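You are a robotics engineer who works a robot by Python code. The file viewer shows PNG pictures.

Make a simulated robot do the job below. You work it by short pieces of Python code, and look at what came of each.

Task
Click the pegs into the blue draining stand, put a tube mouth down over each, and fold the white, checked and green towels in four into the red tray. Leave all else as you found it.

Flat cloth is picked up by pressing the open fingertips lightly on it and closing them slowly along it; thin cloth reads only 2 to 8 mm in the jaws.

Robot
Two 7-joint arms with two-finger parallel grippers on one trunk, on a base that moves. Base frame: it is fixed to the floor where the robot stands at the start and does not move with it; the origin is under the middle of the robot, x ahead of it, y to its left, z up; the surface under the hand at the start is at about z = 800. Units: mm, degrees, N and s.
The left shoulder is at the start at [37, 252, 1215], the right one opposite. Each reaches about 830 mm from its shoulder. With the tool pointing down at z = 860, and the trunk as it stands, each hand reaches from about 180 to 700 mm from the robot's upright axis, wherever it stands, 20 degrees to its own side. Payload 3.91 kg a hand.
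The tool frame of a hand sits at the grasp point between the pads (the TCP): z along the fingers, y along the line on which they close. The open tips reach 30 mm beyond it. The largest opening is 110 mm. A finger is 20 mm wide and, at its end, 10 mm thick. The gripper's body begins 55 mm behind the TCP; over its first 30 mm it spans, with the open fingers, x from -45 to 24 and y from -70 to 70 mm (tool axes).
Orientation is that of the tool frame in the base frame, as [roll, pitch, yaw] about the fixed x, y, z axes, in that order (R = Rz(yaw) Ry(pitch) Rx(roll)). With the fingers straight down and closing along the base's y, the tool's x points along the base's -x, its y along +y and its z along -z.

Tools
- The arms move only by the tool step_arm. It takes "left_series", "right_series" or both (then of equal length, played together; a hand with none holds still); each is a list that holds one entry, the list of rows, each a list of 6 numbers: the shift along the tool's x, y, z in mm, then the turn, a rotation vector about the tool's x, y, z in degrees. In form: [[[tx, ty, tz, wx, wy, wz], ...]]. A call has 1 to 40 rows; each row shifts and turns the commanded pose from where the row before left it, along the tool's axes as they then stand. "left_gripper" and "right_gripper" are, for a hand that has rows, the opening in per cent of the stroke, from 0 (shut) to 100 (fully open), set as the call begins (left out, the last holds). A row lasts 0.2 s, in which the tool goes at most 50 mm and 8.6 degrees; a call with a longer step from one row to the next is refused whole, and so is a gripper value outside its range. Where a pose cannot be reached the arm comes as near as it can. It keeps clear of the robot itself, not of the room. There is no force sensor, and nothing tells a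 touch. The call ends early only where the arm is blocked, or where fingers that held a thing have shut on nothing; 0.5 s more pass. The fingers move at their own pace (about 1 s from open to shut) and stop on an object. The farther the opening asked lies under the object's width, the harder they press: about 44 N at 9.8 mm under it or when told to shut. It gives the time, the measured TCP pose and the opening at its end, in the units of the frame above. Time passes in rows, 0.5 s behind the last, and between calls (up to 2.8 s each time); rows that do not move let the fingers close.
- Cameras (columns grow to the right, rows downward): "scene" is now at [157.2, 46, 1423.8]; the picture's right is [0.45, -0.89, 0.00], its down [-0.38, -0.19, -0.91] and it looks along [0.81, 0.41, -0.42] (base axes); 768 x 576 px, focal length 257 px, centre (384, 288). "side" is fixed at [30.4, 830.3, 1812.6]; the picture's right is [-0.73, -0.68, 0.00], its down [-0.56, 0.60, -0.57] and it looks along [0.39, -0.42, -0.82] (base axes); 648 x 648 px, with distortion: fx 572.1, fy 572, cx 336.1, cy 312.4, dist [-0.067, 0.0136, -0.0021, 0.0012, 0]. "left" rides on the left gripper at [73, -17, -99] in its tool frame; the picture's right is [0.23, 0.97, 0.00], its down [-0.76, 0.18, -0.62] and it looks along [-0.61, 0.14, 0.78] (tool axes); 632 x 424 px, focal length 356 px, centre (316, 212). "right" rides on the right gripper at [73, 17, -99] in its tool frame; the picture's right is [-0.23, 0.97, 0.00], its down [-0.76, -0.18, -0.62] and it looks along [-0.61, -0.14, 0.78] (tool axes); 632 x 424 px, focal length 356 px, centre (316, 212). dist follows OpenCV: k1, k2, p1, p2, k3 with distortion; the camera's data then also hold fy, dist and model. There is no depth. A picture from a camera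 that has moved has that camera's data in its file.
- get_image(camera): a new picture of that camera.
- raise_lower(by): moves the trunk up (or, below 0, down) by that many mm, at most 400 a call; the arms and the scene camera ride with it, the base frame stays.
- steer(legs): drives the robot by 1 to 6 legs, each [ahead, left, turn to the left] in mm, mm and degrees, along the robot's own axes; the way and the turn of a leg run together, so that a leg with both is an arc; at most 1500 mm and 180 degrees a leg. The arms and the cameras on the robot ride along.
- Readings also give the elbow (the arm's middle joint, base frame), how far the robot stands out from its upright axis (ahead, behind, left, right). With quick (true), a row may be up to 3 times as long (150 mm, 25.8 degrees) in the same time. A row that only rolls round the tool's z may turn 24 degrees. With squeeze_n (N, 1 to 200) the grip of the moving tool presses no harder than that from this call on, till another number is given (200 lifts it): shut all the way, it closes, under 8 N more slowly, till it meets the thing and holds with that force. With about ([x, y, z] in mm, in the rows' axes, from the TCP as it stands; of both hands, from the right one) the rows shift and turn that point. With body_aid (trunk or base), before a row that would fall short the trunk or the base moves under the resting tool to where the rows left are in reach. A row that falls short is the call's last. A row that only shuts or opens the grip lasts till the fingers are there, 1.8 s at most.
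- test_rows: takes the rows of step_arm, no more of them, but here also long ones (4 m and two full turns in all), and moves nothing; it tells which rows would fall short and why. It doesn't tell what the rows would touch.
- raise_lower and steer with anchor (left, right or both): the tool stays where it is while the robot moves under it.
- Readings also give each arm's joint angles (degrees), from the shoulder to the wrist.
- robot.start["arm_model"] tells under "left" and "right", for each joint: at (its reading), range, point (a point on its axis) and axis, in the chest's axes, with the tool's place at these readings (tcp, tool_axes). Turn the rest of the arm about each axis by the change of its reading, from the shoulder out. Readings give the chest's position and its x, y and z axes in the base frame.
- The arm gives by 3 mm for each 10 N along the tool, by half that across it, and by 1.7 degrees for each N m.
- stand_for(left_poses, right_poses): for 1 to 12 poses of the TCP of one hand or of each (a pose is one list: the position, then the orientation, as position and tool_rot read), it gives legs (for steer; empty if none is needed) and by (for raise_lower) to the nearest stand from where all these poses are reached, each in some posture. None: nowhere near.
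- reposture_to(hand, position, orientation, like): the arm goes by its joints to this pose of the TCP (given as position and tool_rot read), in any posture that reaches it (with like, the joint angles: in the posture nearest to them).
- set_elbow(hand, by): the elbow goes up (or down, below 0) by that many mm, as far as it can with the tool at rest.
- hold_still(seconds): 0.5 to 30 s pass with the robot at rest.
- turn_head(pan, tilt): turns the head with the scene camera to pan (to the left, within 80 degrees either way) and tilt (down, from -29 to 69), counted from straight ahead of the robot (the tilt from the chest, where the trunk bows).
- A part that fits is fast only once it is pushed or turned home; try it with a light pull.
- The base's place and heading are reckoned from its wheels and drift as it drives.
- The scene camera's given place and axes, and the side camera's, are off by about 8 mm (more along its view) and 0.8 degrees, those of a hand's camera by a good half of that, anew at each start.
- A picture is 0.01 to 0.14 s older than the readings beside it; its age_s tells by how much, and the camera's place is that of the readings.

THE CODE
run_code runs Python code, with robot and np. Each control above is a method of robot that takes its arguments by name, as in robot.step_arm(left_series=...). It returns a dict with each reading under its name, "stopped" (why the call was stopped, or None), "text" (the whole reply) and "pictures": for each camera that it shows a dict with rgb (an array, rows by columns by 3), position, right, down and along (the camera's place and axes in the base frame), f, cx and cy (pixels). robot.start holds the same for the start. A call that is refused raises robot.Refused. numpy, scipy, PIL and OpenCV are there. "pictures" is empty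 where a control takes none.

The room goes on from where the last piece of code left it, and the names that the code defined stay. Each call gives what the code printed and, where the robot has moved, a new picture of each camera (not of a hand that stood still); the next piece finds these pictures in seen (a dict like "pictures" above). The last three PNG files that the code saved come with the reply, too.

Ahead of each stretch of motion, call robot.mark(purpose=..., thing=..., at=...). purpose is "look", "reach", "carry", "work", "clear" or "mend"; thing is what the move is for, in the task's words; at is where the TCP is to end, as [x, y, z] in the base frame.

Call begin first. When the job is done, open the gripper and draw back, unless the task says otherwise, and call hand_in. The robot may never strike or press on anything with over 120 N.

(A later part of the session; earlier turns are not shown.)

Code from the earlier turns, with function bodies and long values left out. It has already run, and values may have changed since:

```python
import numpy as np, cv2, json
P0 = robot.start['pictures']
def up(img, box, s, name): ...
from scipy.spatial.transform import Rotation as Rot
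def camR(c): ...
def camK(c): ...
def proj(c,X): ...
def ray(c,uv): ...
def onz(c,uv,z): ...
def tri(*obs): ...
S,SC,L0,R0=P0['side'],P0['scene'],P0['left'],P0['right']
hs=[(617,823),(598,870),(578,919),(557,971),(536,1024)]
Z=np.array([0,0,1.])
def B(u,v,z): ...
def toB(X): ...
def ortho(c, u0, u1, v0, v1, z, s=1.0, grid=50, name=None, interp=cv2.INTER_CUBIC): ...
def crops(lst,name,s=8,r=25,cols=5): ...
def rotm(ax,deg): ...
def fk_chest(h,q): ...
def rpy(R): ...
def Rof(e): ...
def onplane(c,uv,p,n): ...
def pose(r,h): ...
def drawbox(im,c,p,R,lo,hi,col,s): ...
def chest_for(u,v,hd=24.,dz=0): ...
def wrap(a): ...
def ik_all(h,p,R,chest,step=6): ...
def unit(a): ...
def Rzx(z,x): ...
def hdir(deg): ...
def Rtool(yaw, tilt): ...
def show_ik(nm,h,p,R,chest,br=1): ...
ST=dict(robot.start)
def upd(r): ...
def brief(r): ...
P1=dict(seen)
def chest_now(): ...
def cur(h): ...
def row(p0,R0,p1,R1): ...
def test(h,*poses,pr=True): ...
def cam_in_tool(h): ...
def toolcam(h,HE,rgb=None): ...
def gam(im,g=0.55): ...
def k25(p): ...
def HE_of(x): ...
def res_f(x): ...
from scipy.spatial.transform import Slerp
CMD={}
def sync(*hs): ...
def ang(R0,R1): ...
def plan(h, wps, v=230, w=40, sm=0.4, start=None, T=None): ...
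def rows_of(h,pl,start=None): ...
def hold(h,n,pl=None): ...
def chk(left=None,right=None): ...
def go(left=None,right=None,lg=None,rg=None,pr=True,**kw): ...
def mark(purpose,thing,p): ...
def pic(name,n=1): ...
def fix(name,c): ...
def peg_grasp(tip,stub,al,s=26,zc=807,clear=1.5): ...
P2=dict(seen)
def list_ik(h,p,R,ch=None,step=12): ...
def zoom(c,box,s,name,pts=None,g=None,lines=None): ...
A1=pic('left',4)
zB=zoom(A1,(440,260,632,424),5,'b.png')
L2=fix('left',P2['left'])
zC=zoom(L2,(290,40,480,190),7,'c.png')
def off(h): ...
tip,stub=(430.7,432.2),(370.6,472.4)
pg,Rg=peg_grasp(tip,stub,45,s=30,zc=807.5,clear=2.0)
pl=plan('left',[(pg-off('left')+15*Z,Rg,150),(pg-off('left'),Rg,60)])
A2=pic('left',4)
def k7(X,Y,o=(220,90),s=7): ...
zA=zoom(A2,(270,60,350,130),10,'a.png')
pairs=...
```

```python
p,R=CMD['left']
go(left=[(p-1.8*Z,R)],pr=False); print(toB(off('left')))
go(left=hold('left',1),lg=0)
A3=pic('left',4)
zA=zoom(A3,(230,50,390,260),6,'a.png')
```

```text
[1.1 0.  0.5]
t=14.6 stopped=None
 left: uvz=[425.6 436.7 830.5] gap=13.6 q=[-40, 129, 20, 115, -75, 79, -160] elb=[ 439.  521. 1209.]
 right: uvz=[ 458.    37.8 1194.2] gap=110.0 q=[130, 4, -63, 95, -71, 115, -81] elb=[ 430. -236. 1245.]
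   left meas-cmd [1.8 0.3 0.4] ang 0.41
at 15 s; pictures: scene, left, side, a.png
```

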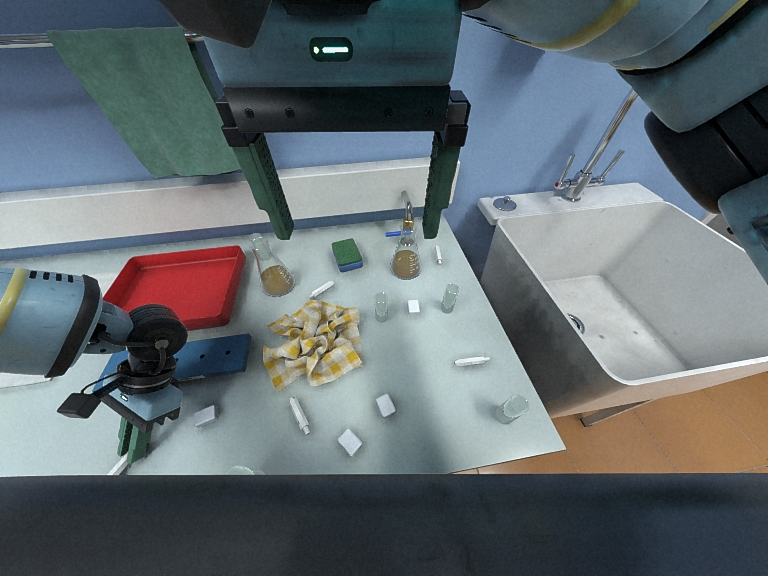

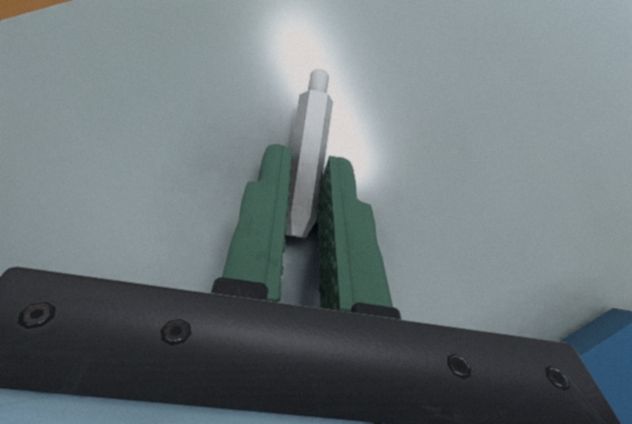

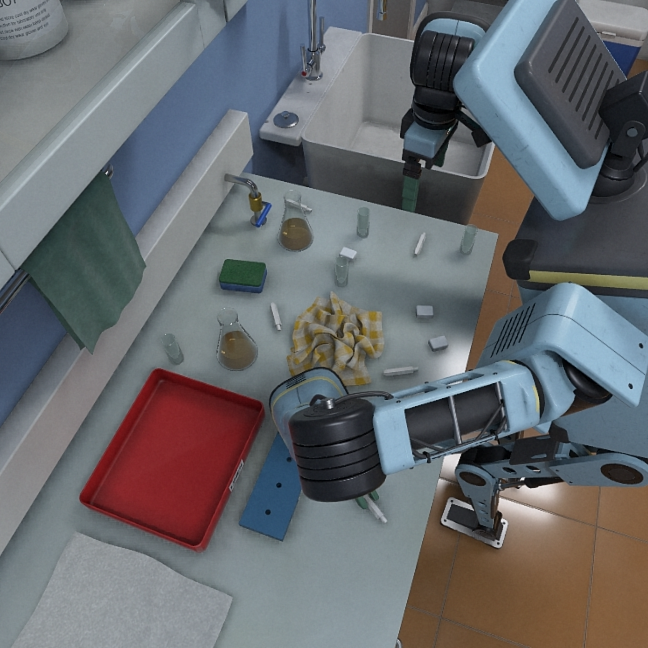

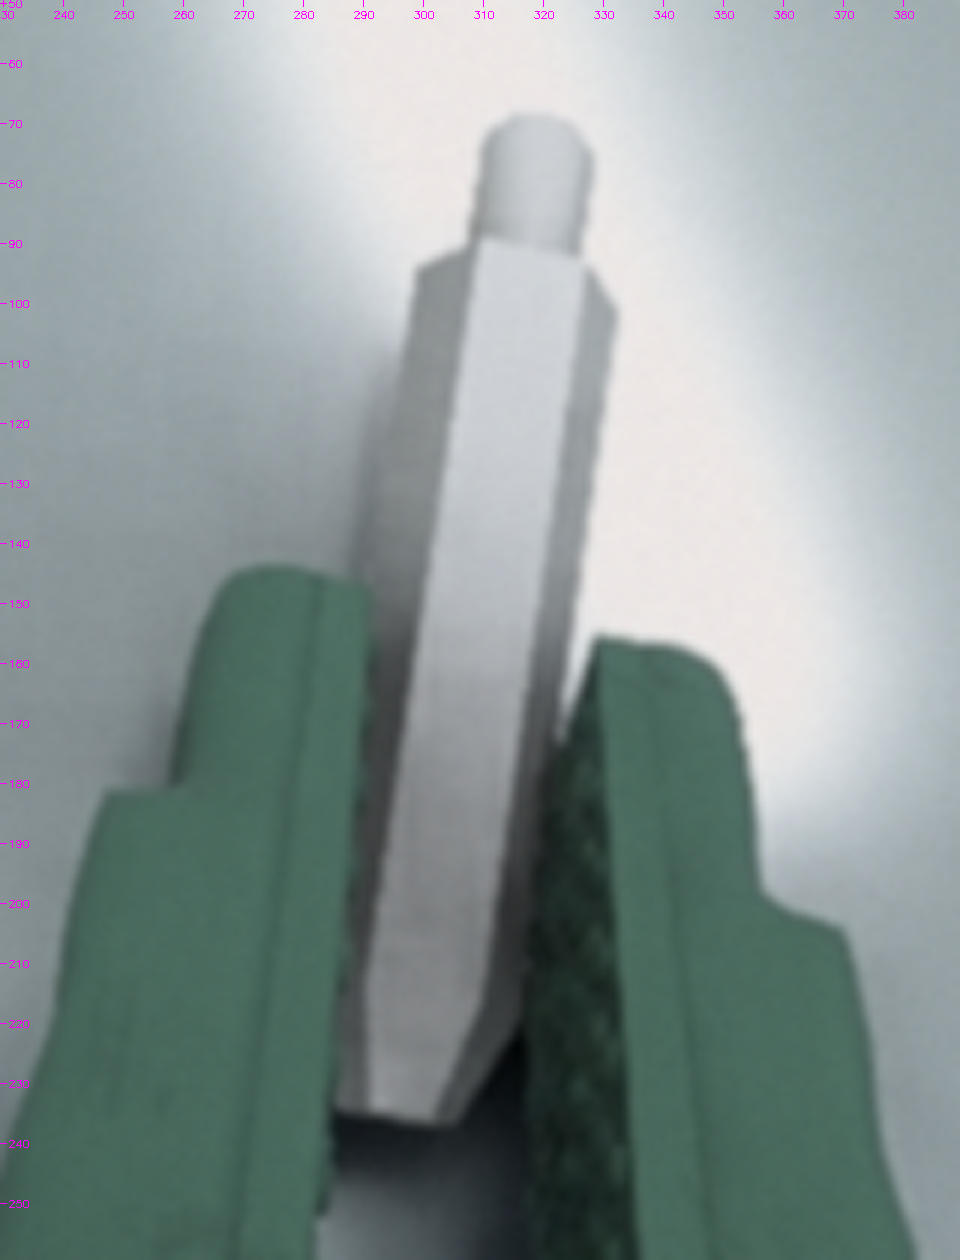

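```python
def circ(c,a,r,n=24,x=None):
    a=unit(a); x=unit(np.cross(a,[0.3,0.5,0.81])) if x is None else unit(x-a*(x@a)); y=np.cross(a,x); t=np.linspace(0,2*np.pi,n+1)
    return c+r*(np.outer(np.cos(t),x)+np.outer(np.sin(t),y))
def peg_lines(o,a,x):
    h0=circ(o,a,7.3,6,x); h1=circ(o-52*a,a,7.3,6,x); h2=circ(o-60*a,a,4.3,6,x)
    return [h0,h2,circ(o+11*a,a,3.6),circ(o+10*a,a,4)]+[np.array([h0[i],h1[i],h2[i]]) for i in range(6)]
pt,Rt=A3['tool']; k=lambda X,Y:k7(X,Y,(230,50),6)
zc=808.3
o=(onz(A3,k(417,270),zc)+onz(A3,k(618,315),zc))/2; t=onz(A3,k(403,1115),zc+3.7)-3.7*Z
a=unit(o-t); print('len',np.linalg.norm(o-t),'width',np.linalg.norm(onz(A3,k(417,270),zc)-onz(A3,k(618,315),zc)))
G=dict(o=Rt.T@(o-pt),a=Rt.T@a); print(G['o'],G['a'].round(3).tolist())
def ins_pose(G,hole,yaw,h):
    # tool pose that holds the peg upright with its shoulder h above 'hole'
    R=Rtool(yaw,45); R=Rot.align_vectors([-Z],[R@G['a']])[0].as_matrix()@R
    return hole+h*Z-R@G['o'],R
HOLE=[B(566,323.5+50.2*i,816.5) for i in range(5)]
p1,R1=ins_pose(G,HOLE[0],-22,11+12)
p,R=CMD['left']
mark('carry','peg 1',p1)
Rm=Slerp([0,1],Rot.from_matrix([R,R1]))(.5).as_matrix()
pl=plan('left',[(p+35*Z,R,120),((p+p1)/2+75*Z,Rm),(p1+30*Z,R1),(p1,R1,100)])
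if chk(left=pl):
    go(left=pl)
    A4=pic('left',4); pt,Rt=A4['tool']
    zA=zoom(A4,(230,10,410,200),6,'a.png',lines=peg_lines(pt+Rt@G['o'],Rt@G['a'],Rt[:,1])+[circ(H,Z,4.5) for H in HOLE])
    zoom(A4,(230,10,410,200),6,'b.png')
```

```text
len 59.15072611904644 width 14.671948377010757
[22.  -0.6 53.2] [0.703, -0.017, 0.711]
test(17 rows): every row is in reach
t=18.4 stopped=None
 left: uvz=[546.7 331.1 891.6] gap=13.6 q=[3, 70, 3, 141, -146, 56, -139] elb=[ 225.  617. 1032.]
 right: uvz=[ 458.    38.  1194.4] gap=110.0 q=[130, 4, -63, 95, -71, 115, -81] elb=[ 429. -236. 1245.]
   left meas-cmd [ 1.  -0.4 -1.2] ang 0.30
at 18 s; pictures: scene, left, side, a.png, b.png
```

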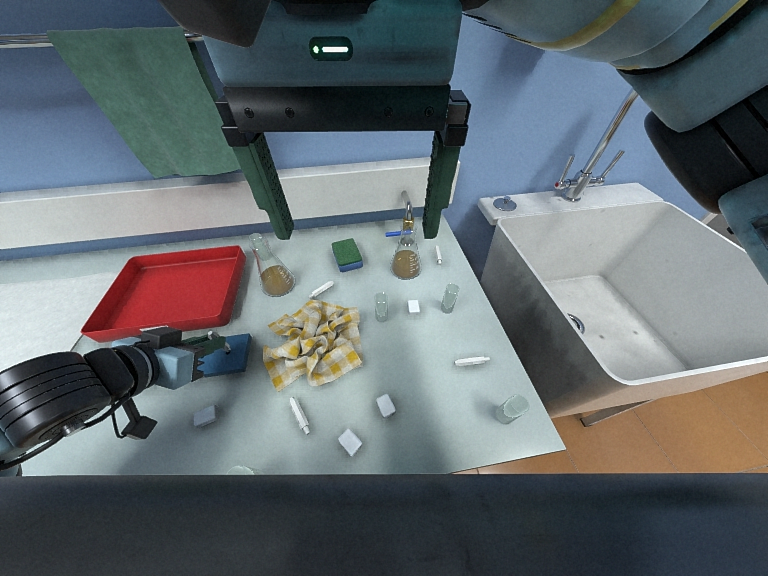

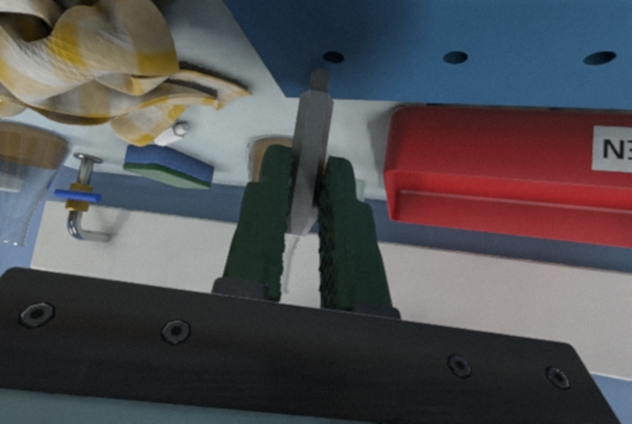

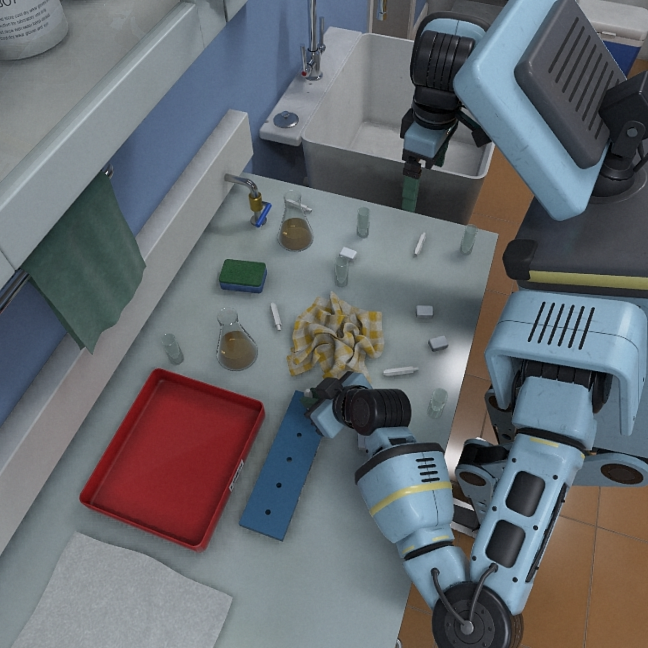

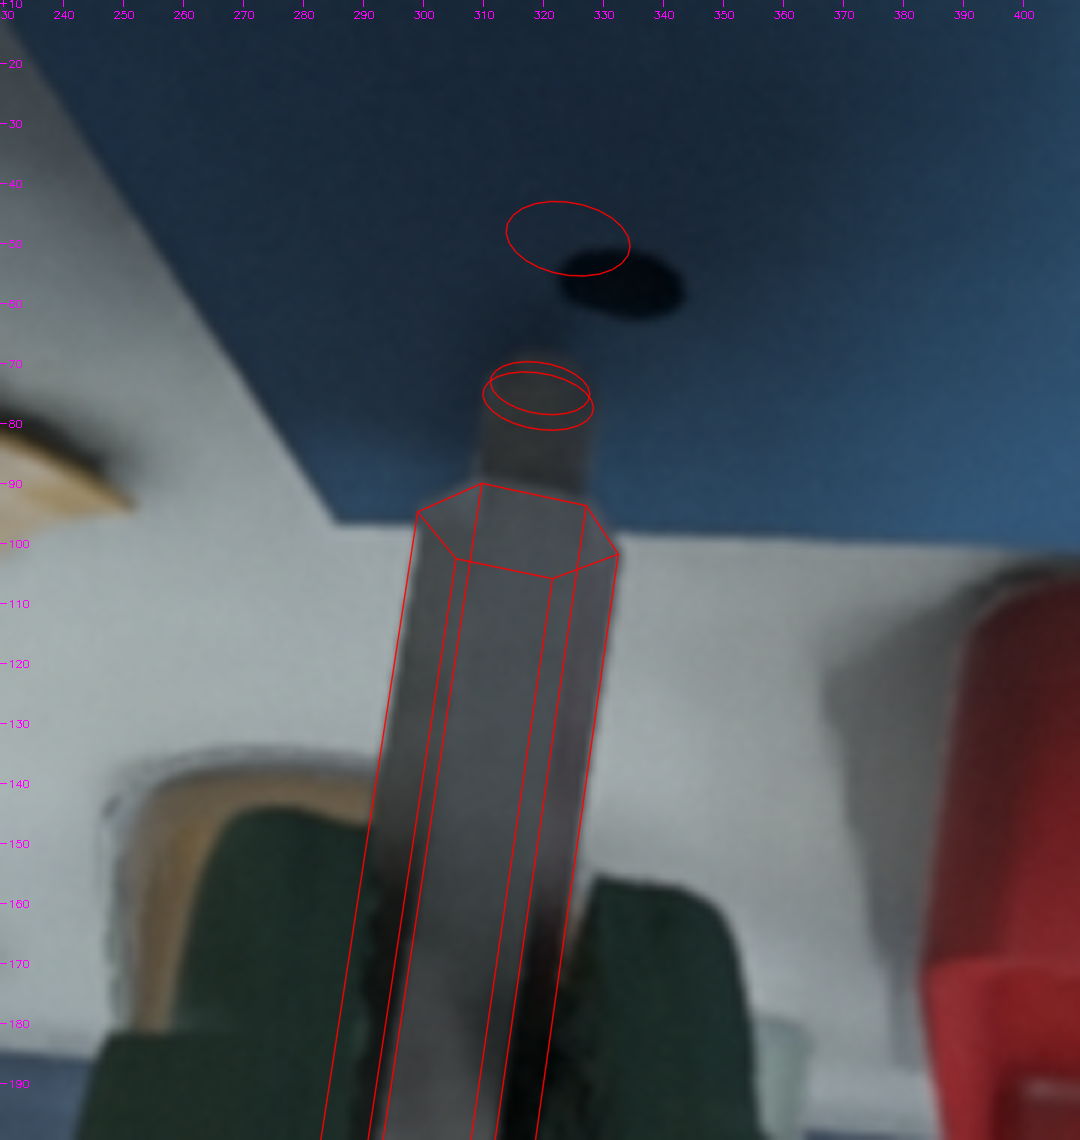

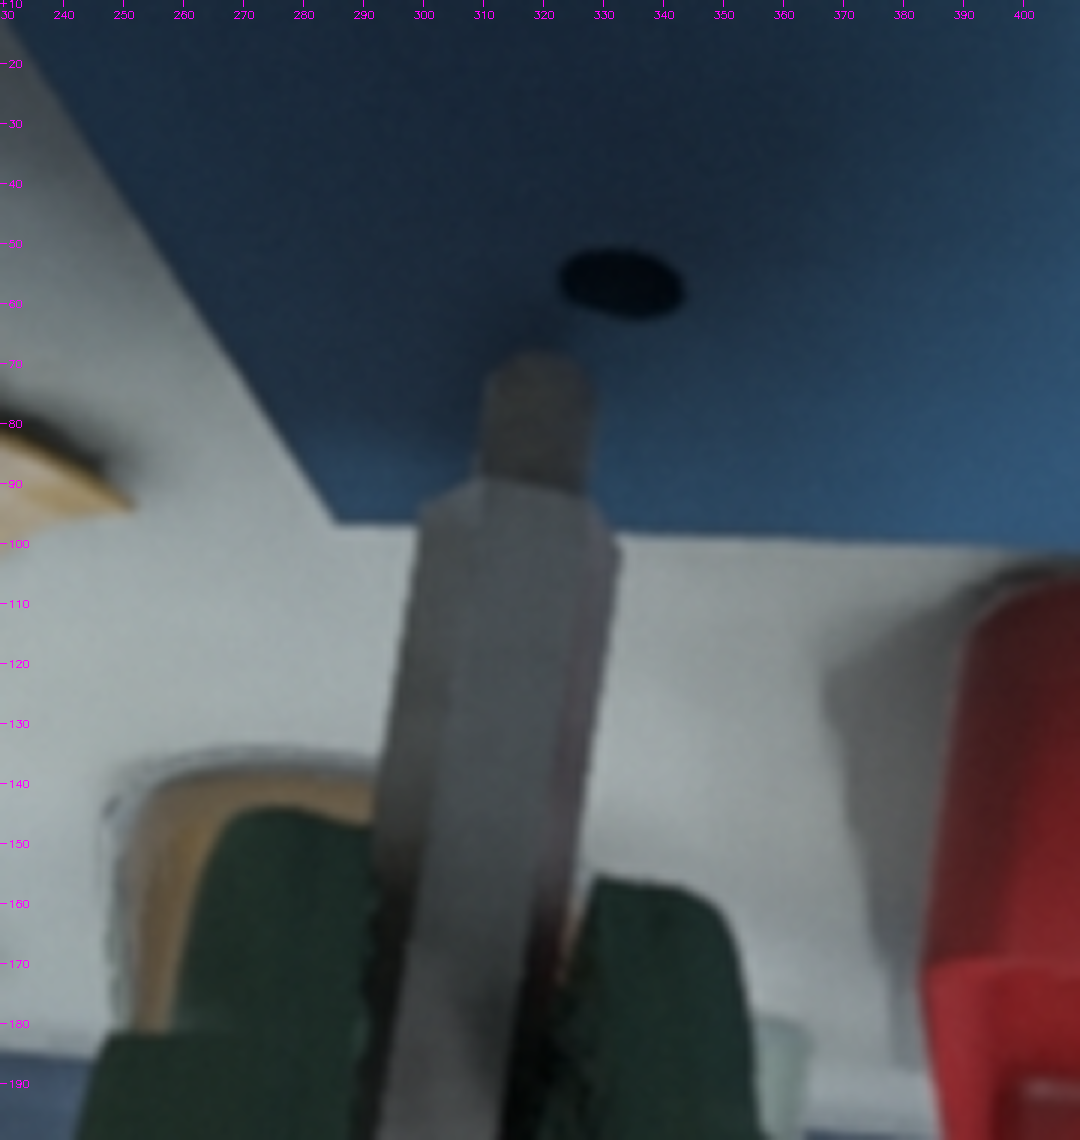

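```python
def dark_c(c,uv,r=16,fr=0.5):
    x,y=int(round(uv[0])),int(round(uv[1])); x0,y0=max(x-r,0),max(y-r,0)
    w=c['rgb'][y0:y+r+1,x0:x+r+1,2].astype(float)
    w=cv2.resize(w,None,fx=4,fy=4,interpolation=cv2.INTER_CUBIC)
    bg=np.median(w); m=(w<bg-(bg-w.min())*fr).astype(np.uint8)
    n,lab,st,ce=cv2.connectedComponentsWithStats(m); i=1+np.argmax(st[1:,4])
    return (ce[i]+.5)/4-.5+[x0,y0], st[i,2:4]/4
h4=[dark_c(A4,p,r)[0] for p,r in (((333,57),13),((455,58),20),((600,59),24))]; print(h4)
for z in (814,816.5,819):
    X=np.array([toB(onz(A4,p,z)) for p in h4]); print(z,X[0],np.round(np.linalg.norm(np.diff(X,axis=0),axis=1),2),X[:,0],'corner',toB(onz(A4,(285.2,96),z)))
print('stub',toB(pt+Rt@(G['o']+11.3*G['a'])))
hL=[dark_c(L2,zC(*p),5)[0] for p in ((295,785),(477,797),(656,808),(836,819),(1012,831))]
X=np.array([toB(onz(L2,p,817)) for p in hL]); print('L2 spacing',np.linalg.norm(X[4]-X[0])/4)
X=np.array([toB(onz(L2,zC(*p),817)) for p in ((180,640),(159,897),(1180,708),(1092,956))]); print(X)
print('A1',toB(onz(A1,zB(572,88),817)),toB(onz(A1,zB(864,682),817)))
SC4=pic('scene',4); S4=pic('side',4)
zoom(SC4,(180,310,270,380),12,'a.png'); zoom(S4,(280,370,350,450),12,'b.png')
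```

```text
[array([333.1,  56.7]), array([455.5,  57.1]), array([600. ,  57.6])]
814 [575.5 325.5 814. ] [52.8 52.7] [575.5 575.1 574.8] corner [616.1 289.6 814. ]
816.5 [571.5 326.5 816.5] [51.4 51.2] [571.5 571.1 570.8] corner [611.  291.6 816.5]
819 [567.4 327.6 819. ] [50.  49.8] [567.4 567.1 566.8] corner [605.8 293.6 819. ]
stub [566.8 322.8 827.2]
L2 spacing 49.986093890385014
[[524.1 288.9 817. ]
 [603.  288.9 817. ]
 [524.  557.8 817. ]
 [603.1 558.2 817. ]]
A1 [526.6 562.2 817. ] [606.5 562.9 817. ]
at 18 s; pictures: a.png, b.png
```

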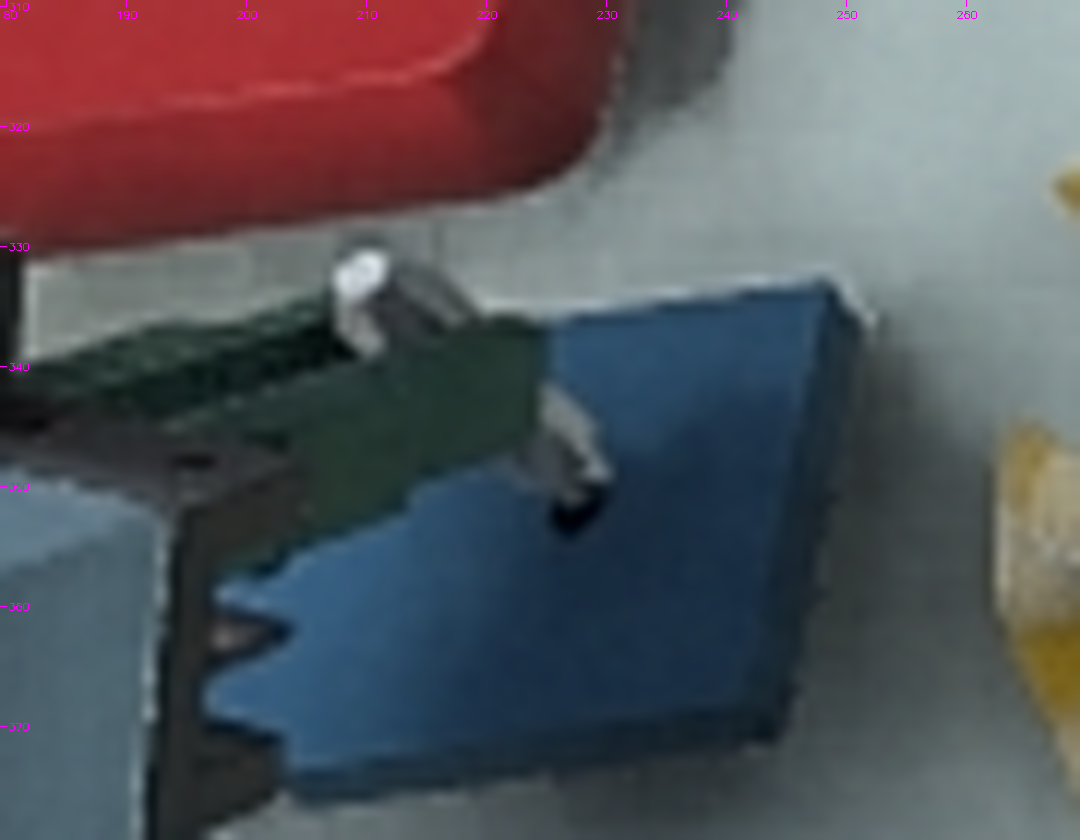

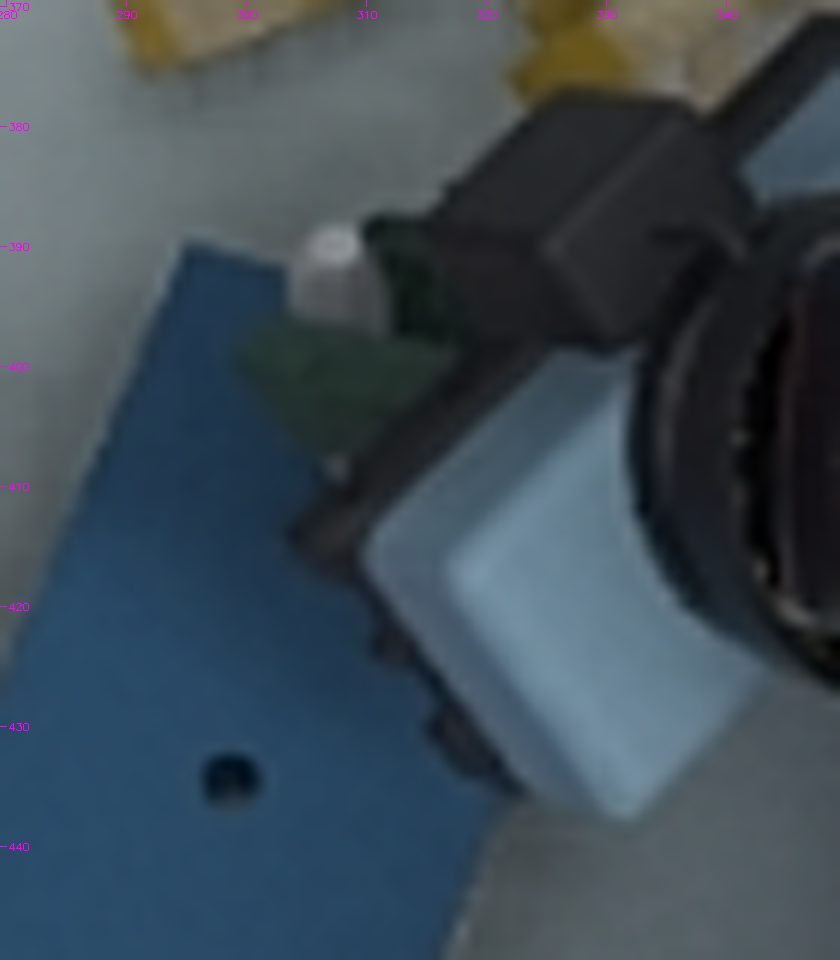

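```python
S0h=[dark_c(S,np.array(a)/2-.25,5)[0] for a in hs]
SCp=P2['scene']
print([dark_c(S4,p,5)[0]-q for p,q in zip(S0h[1:],S0h[1:])])
h_sc=dark_c(SCp,(227,352),5)[0]; print(h_sc)
top=pt+Rt@(G['o']-59.15*G['a']); print('top',toB(top))
dz=top[2]-818.8
print('side',toB(onz(S4,k7(335,243,(280,370),12),815+dz)-onz(S,S0h[0],815)))
print('scene',toB(onz(SC4,k7(362,274,(180,310),12),817+dz)-onz(SCp,h_sc,817)))
print('scene stub',toB(onz(SC4,k7(590,478,(180,310),12),817+10)-onz(SCp,h_sc,817)))
print('hand',toB(top)[:2]-[567.7,327.5])
```

```text
[array([ 0. , -0.1]), array([-0. , -0.1]), array([0., 0.]), array([-0., -0.])]
[227.4 352. ]
top [567.  323.  897.7]
side [ 0.1 -5.2 78.9]
scene [ 0.  -4.1 78.9]
scene stub [ 0.1 -6.8 10. ]
hand [-0.7 -4.5]
at 18 s; pictures: none, as the robot has not moved
```

```python
p,R=CMD['left']
mark('work','peg 1',p+B(0.5,4.6,-20))
go(left=plan('left',[(p+B(0.6,4.6,-3),R,40),(p+B(0.6,4.6,-7.5),R,30)]))
A5=pic('left',4); pt,Rt=A5['tool']; print('stub',toB(pt+Rt@(G['o']+11.3*G['a'])))
HOLE=[B(567.6-.3*i,327.5+50*i,818.8) for i in range(5)]
zoom(A5,(270,40,370,120),10,'a.png',g=.6,lines=[circ(H,Z,4.5) for H in HOLE[:1]]+[circ(pt+Rt@(G['o']+11.3*G['a']),Z,3.6)])
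zoom(A5,(270,40,370,120),10,'b.png',g=.6)
```

```text
t=19.5 stopped=None
 left: uvz=[547.7 335.9 884.5] gap=13.6 q=[1, 70, 4, 140, -146, 54, -140] elb=[ 221.  617. 1032.]
 right: uvz=[ 457.9   38.1 1194.4] gap=110.0 q=[130, 4, -63, 95, -71, 115, -81] elb=[ 429. -236. 1245.]
   left meas-cmd [ 1.3 -0.1 -0.8] ang 0.30
stub [567.8 327.7 820. ]
at 19 s; pictures: scene, left, side, a.png, b.png
```

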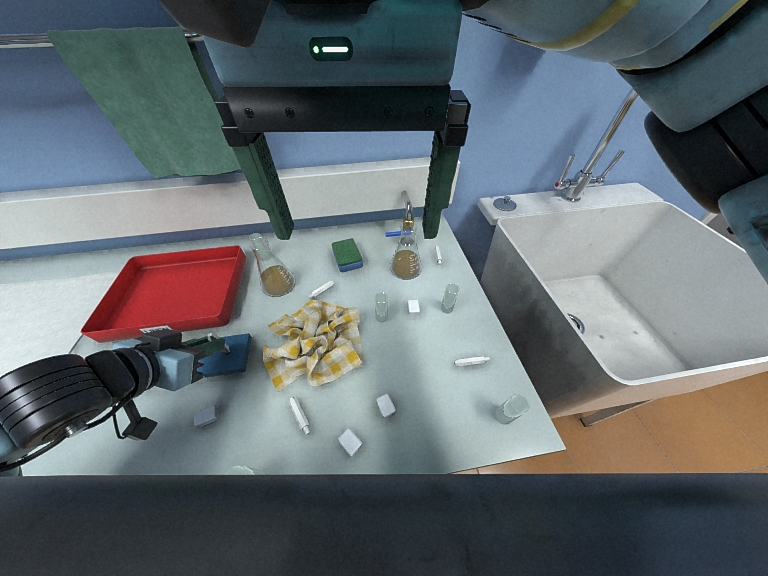

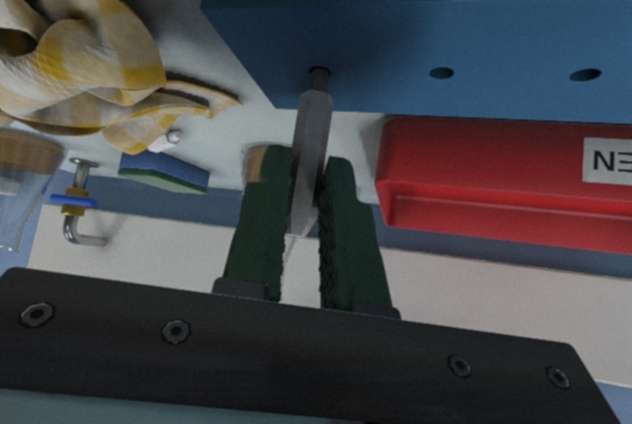

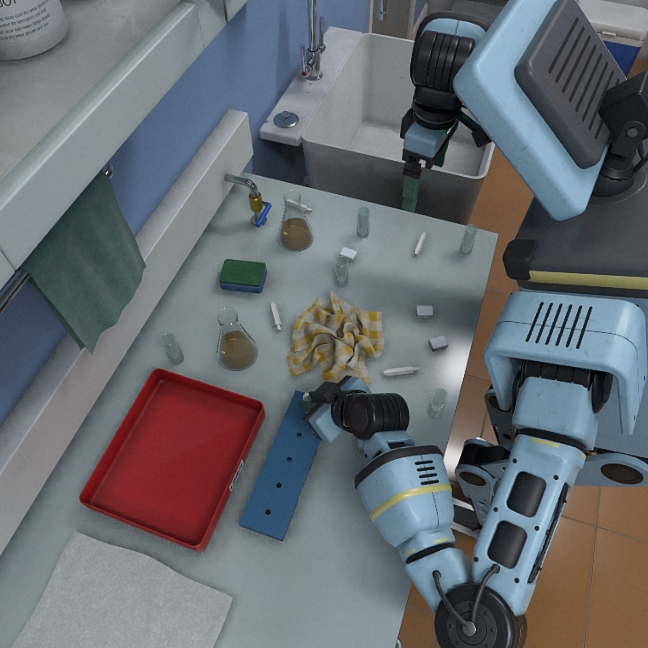

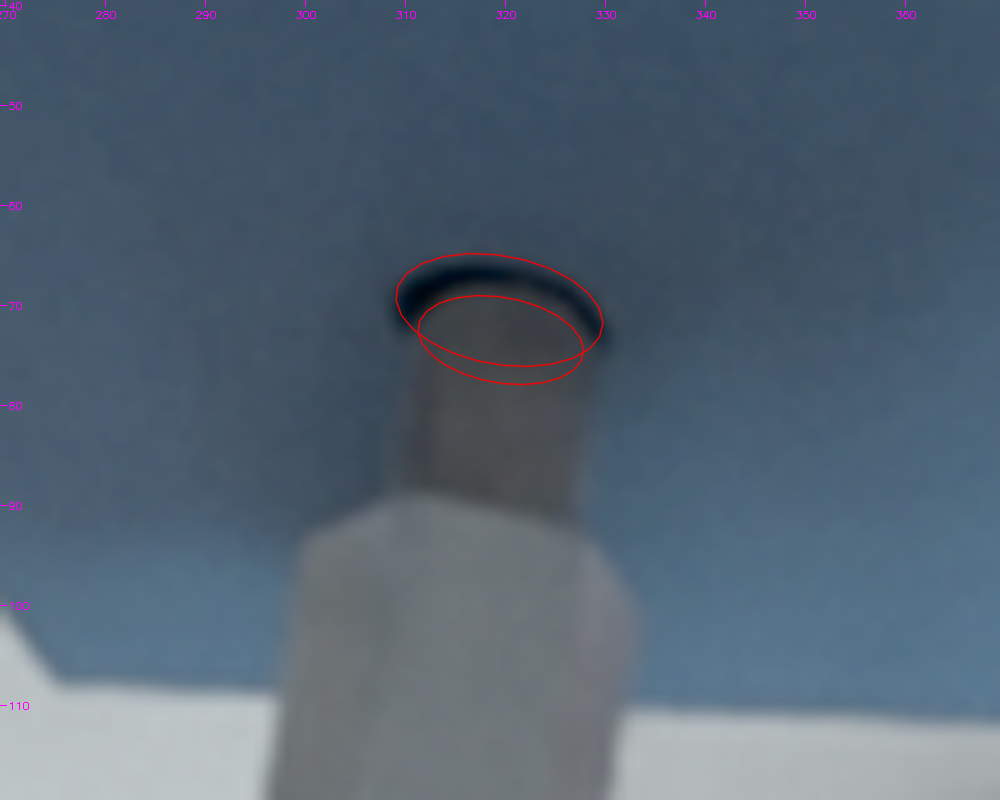

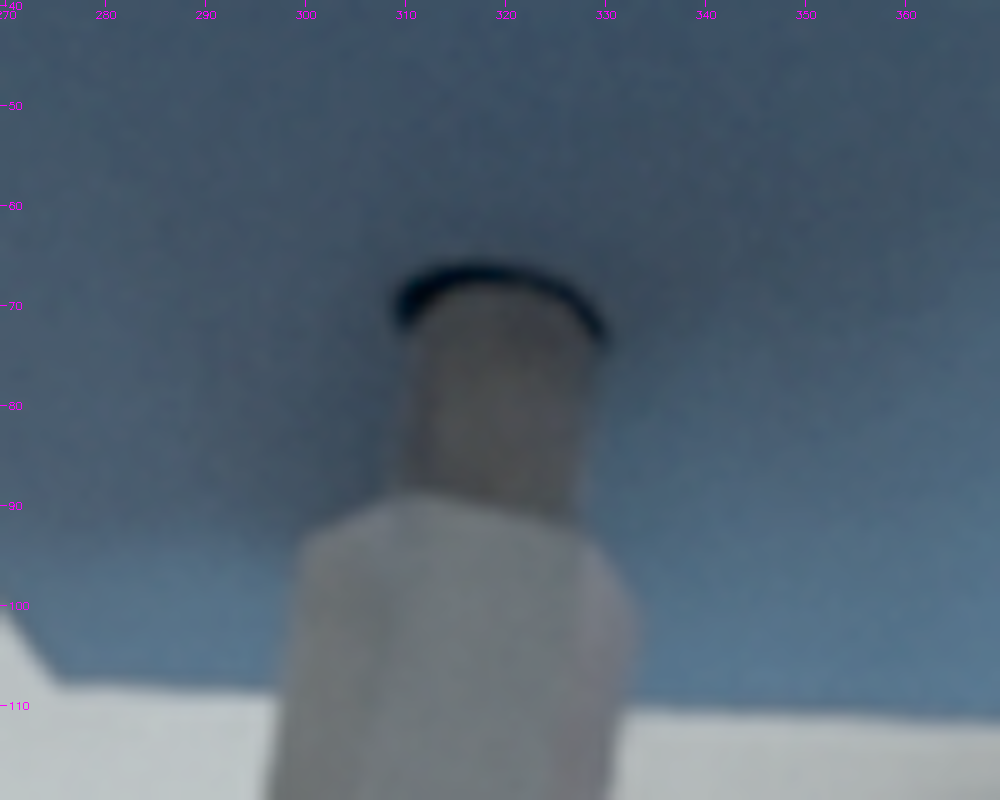

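```python
def shift(h,d,v=30,pr=False,**kw):
    p,R=CMD[h]; r=go(**{h:plan(h,[(p+d,R,v)],sm=0.0)},pr=pr,**kw); print(h,'uvz',toB(cur(h)[0]),'off',toB(off(h)),'ang %.2f'%ang(cur(h)[1],CMD[h][1]),'gap',ST[h+'_finger_gap']); return r
shift('left',-6*Z,20)
A6=pic('left',4); zoom(A6,(270,40,370,170),8,'b.png',g=.6)
```

```text
left uvz [546.5 335.5 881.2] off [ 0.2 -0.5  1.9] ang 0.31 gap 13.6
at 20 s; pictures: scene, left, side, b.png
```

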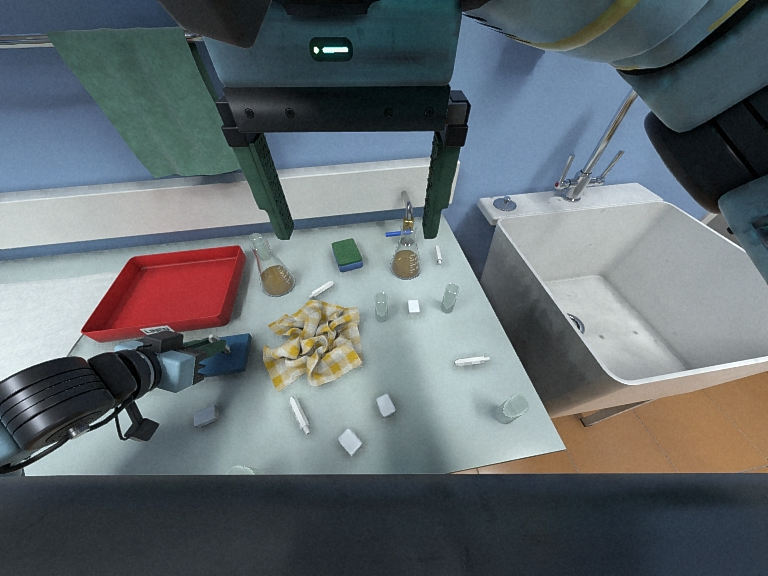

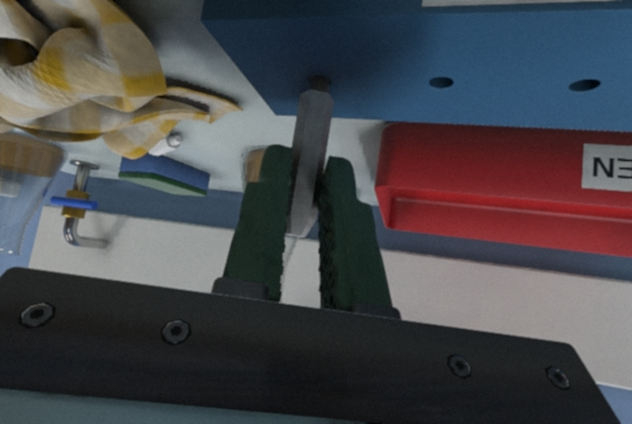

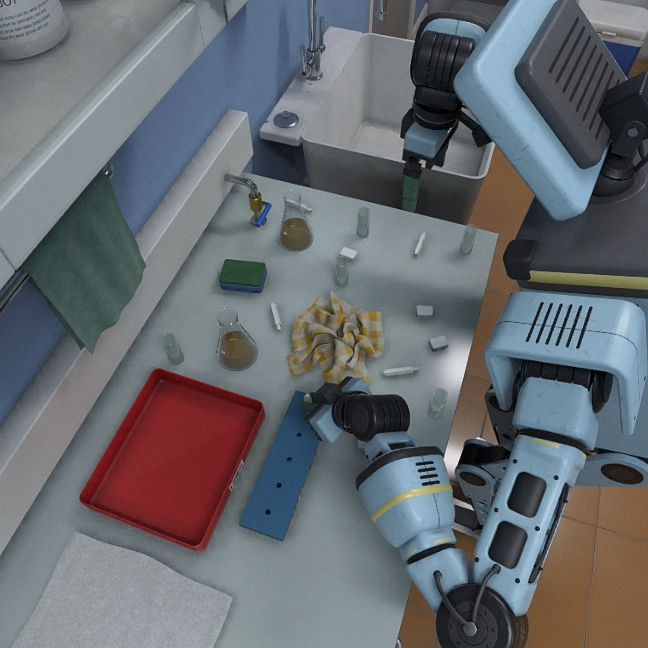

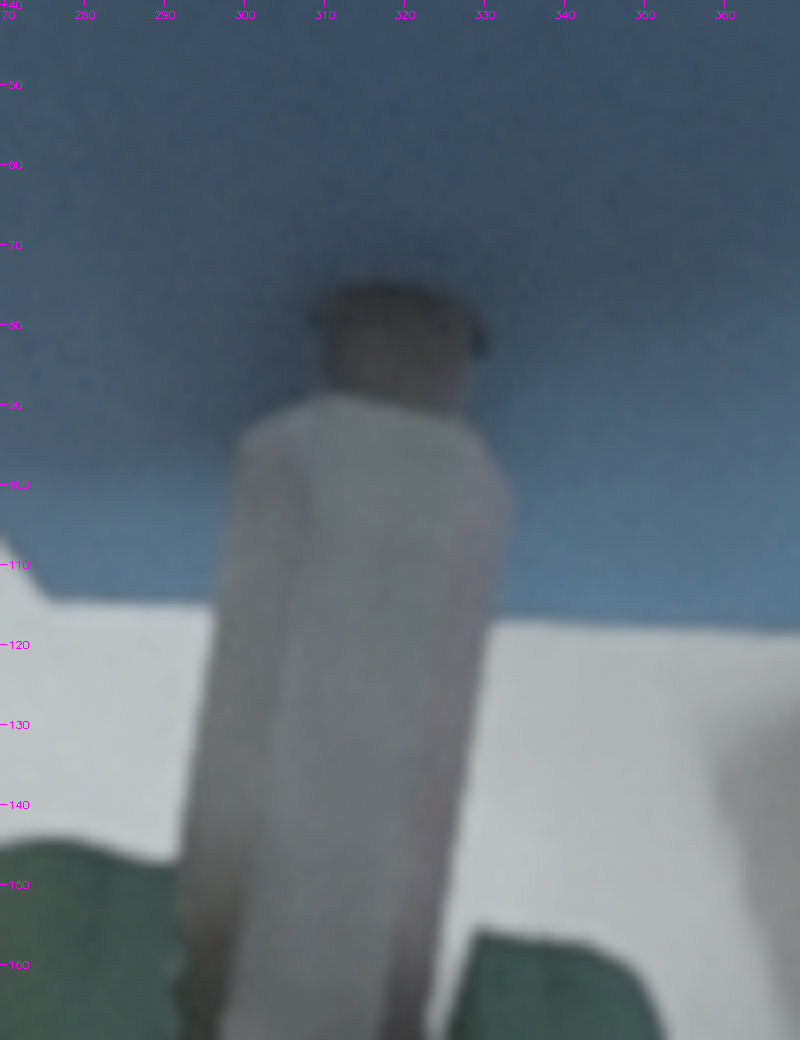

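```python
fw=hdir(-22)
shift('left',-8*Z+1.5*fw,20)
A7=pic('left',4); zoom(A7,(270,40,370,170),8,'b.png',g=.6)
```

```text
left uvz [546.9 335.4 873.5] off [-0.8  0.   2.2] ang 0.41 gap 13.6
at 21 s; pictures: scene, left, side, b.png
```

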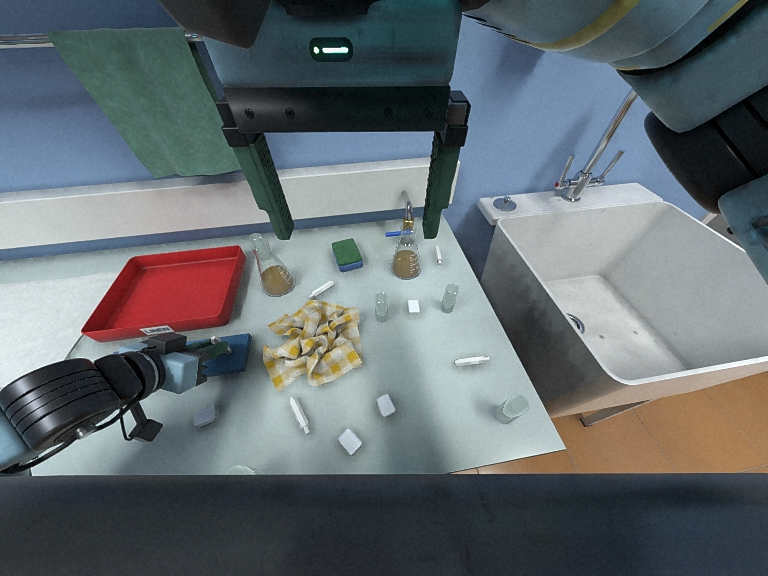

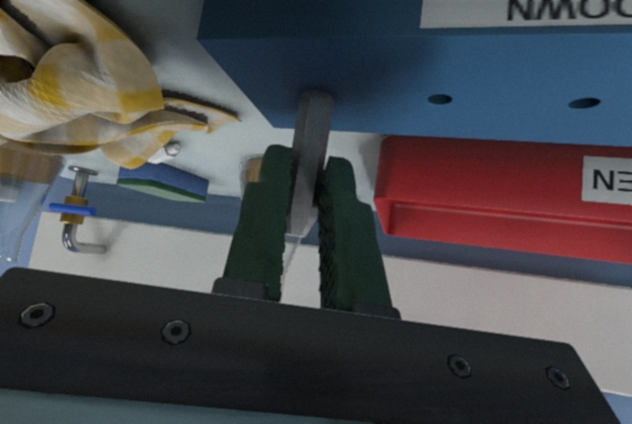

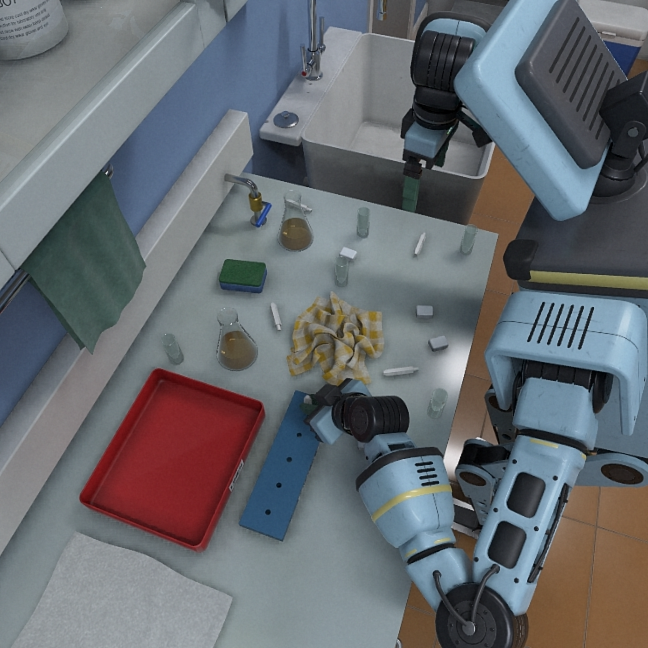

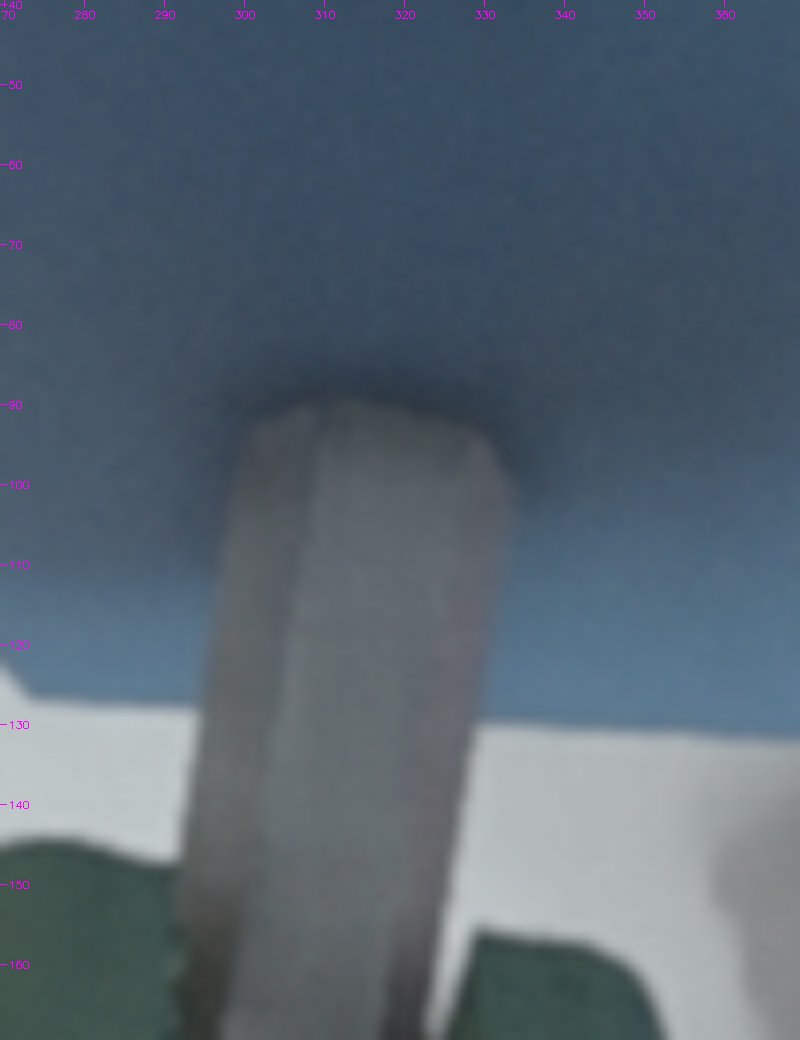

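```python
def seat_gap(c,G,iH,vis):
    # height of the peg's shoulder over the plate, from the other holes in the same hand picture
    pt,Rt=c['tool']; d=[]
    for j in vis:
        q=dark_c(c,proj(c,HOLE[j]),20)[0]; r_=ray(c,q); w=HOLE[j]-c['position']; d.append(r_*(w@r_)-w)
    H=HOLE[iH]+np.mean(d,0); o=pt+Rt@G['o']
    a,b,e=proj(c,H),proj(c,o),proj(c,H+Z)
    return (b-a)@(e-a)/((e-a)@(e-a))
for c in (A5,A6,A7): print('gap %.2f'%seat_gap(c,G,0,[1]))
shift('left',-5*Z+1.2*fw,15)
A8=pic('left',4); zoom(A8,(270,40,370,170),8,'b.png',g=.6); print('gap %.2f'%seat_gap(A8,G,0,[1]))
```

```text
gap 12.55
gap 8.61
gap 1.36
left uvz [547.1 335.1 872.8] off [-1.8  0.1  6.5] ang 0.39 gap 13.6
gap 0.88
at 22 s; pictures: scene, side, b.png
```

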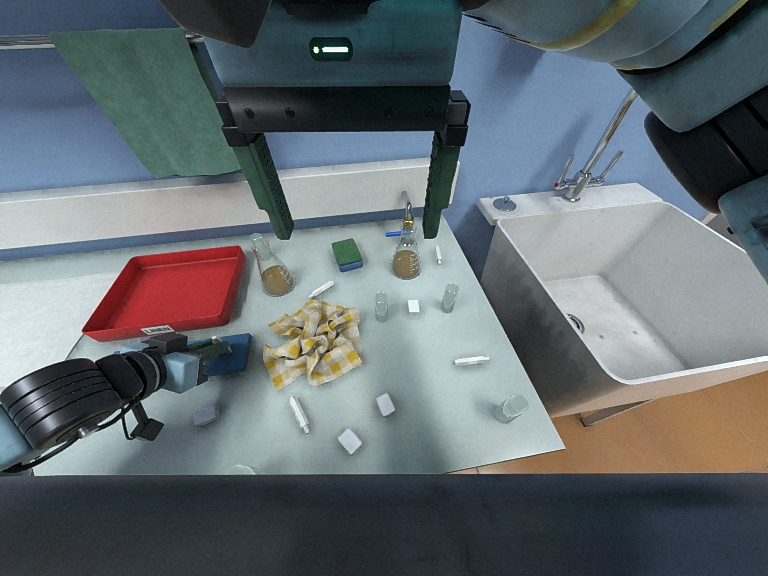

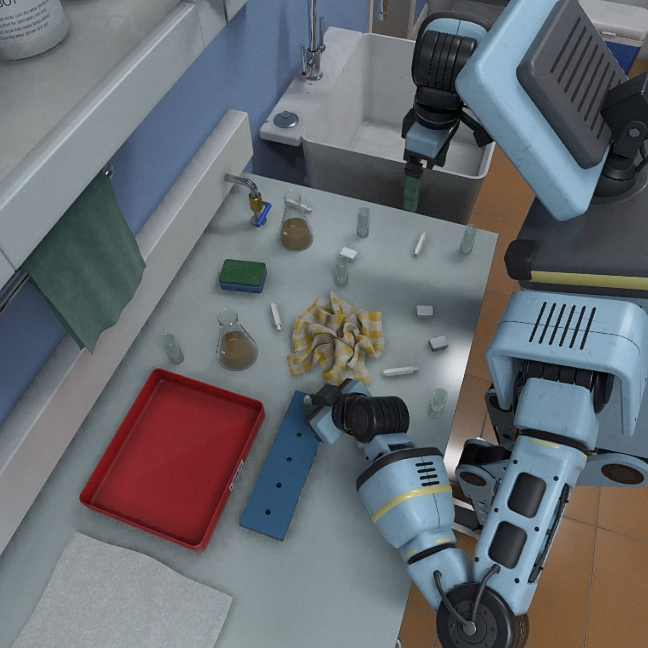

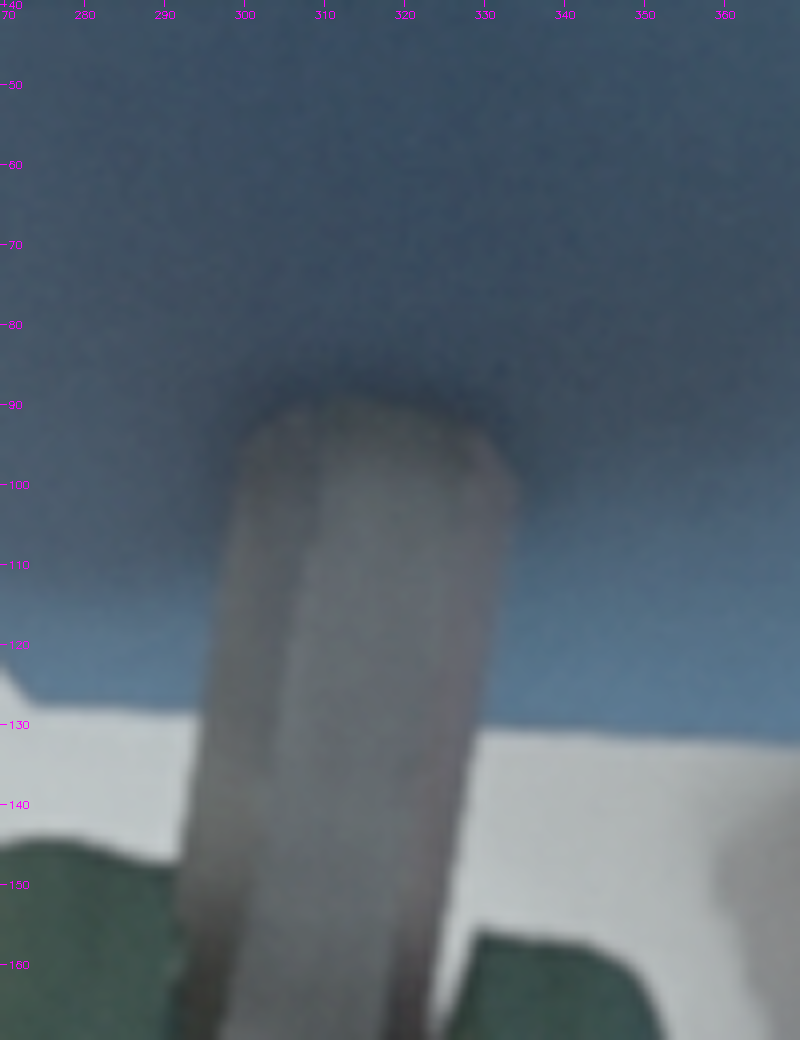

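```python
shift('left',10.3*Z-3.3*fw,30)
A9=pic('left',4); zoom(A9,(270,40,370,170),8,'b.png',g=.6); print('gap %.2f'%seat_gap(A9,G,0,[1]))
S9=pic('side',3); print([dark_c(S9,q,5)[0]-q for q in S0h[1:]])
```

```text
left uvz [547.6 336.1 875.3] off [ 1.8 -0.1 -1.3] ang 0.44 gap 13.6
gap 1.57
[array([-0.1, -0.2]), array([-0.2,  0.1]), array([-0.2,  0.3]), array([-0.2,  0.4])]
at 23 s; pictures: scene, side, b.png
```

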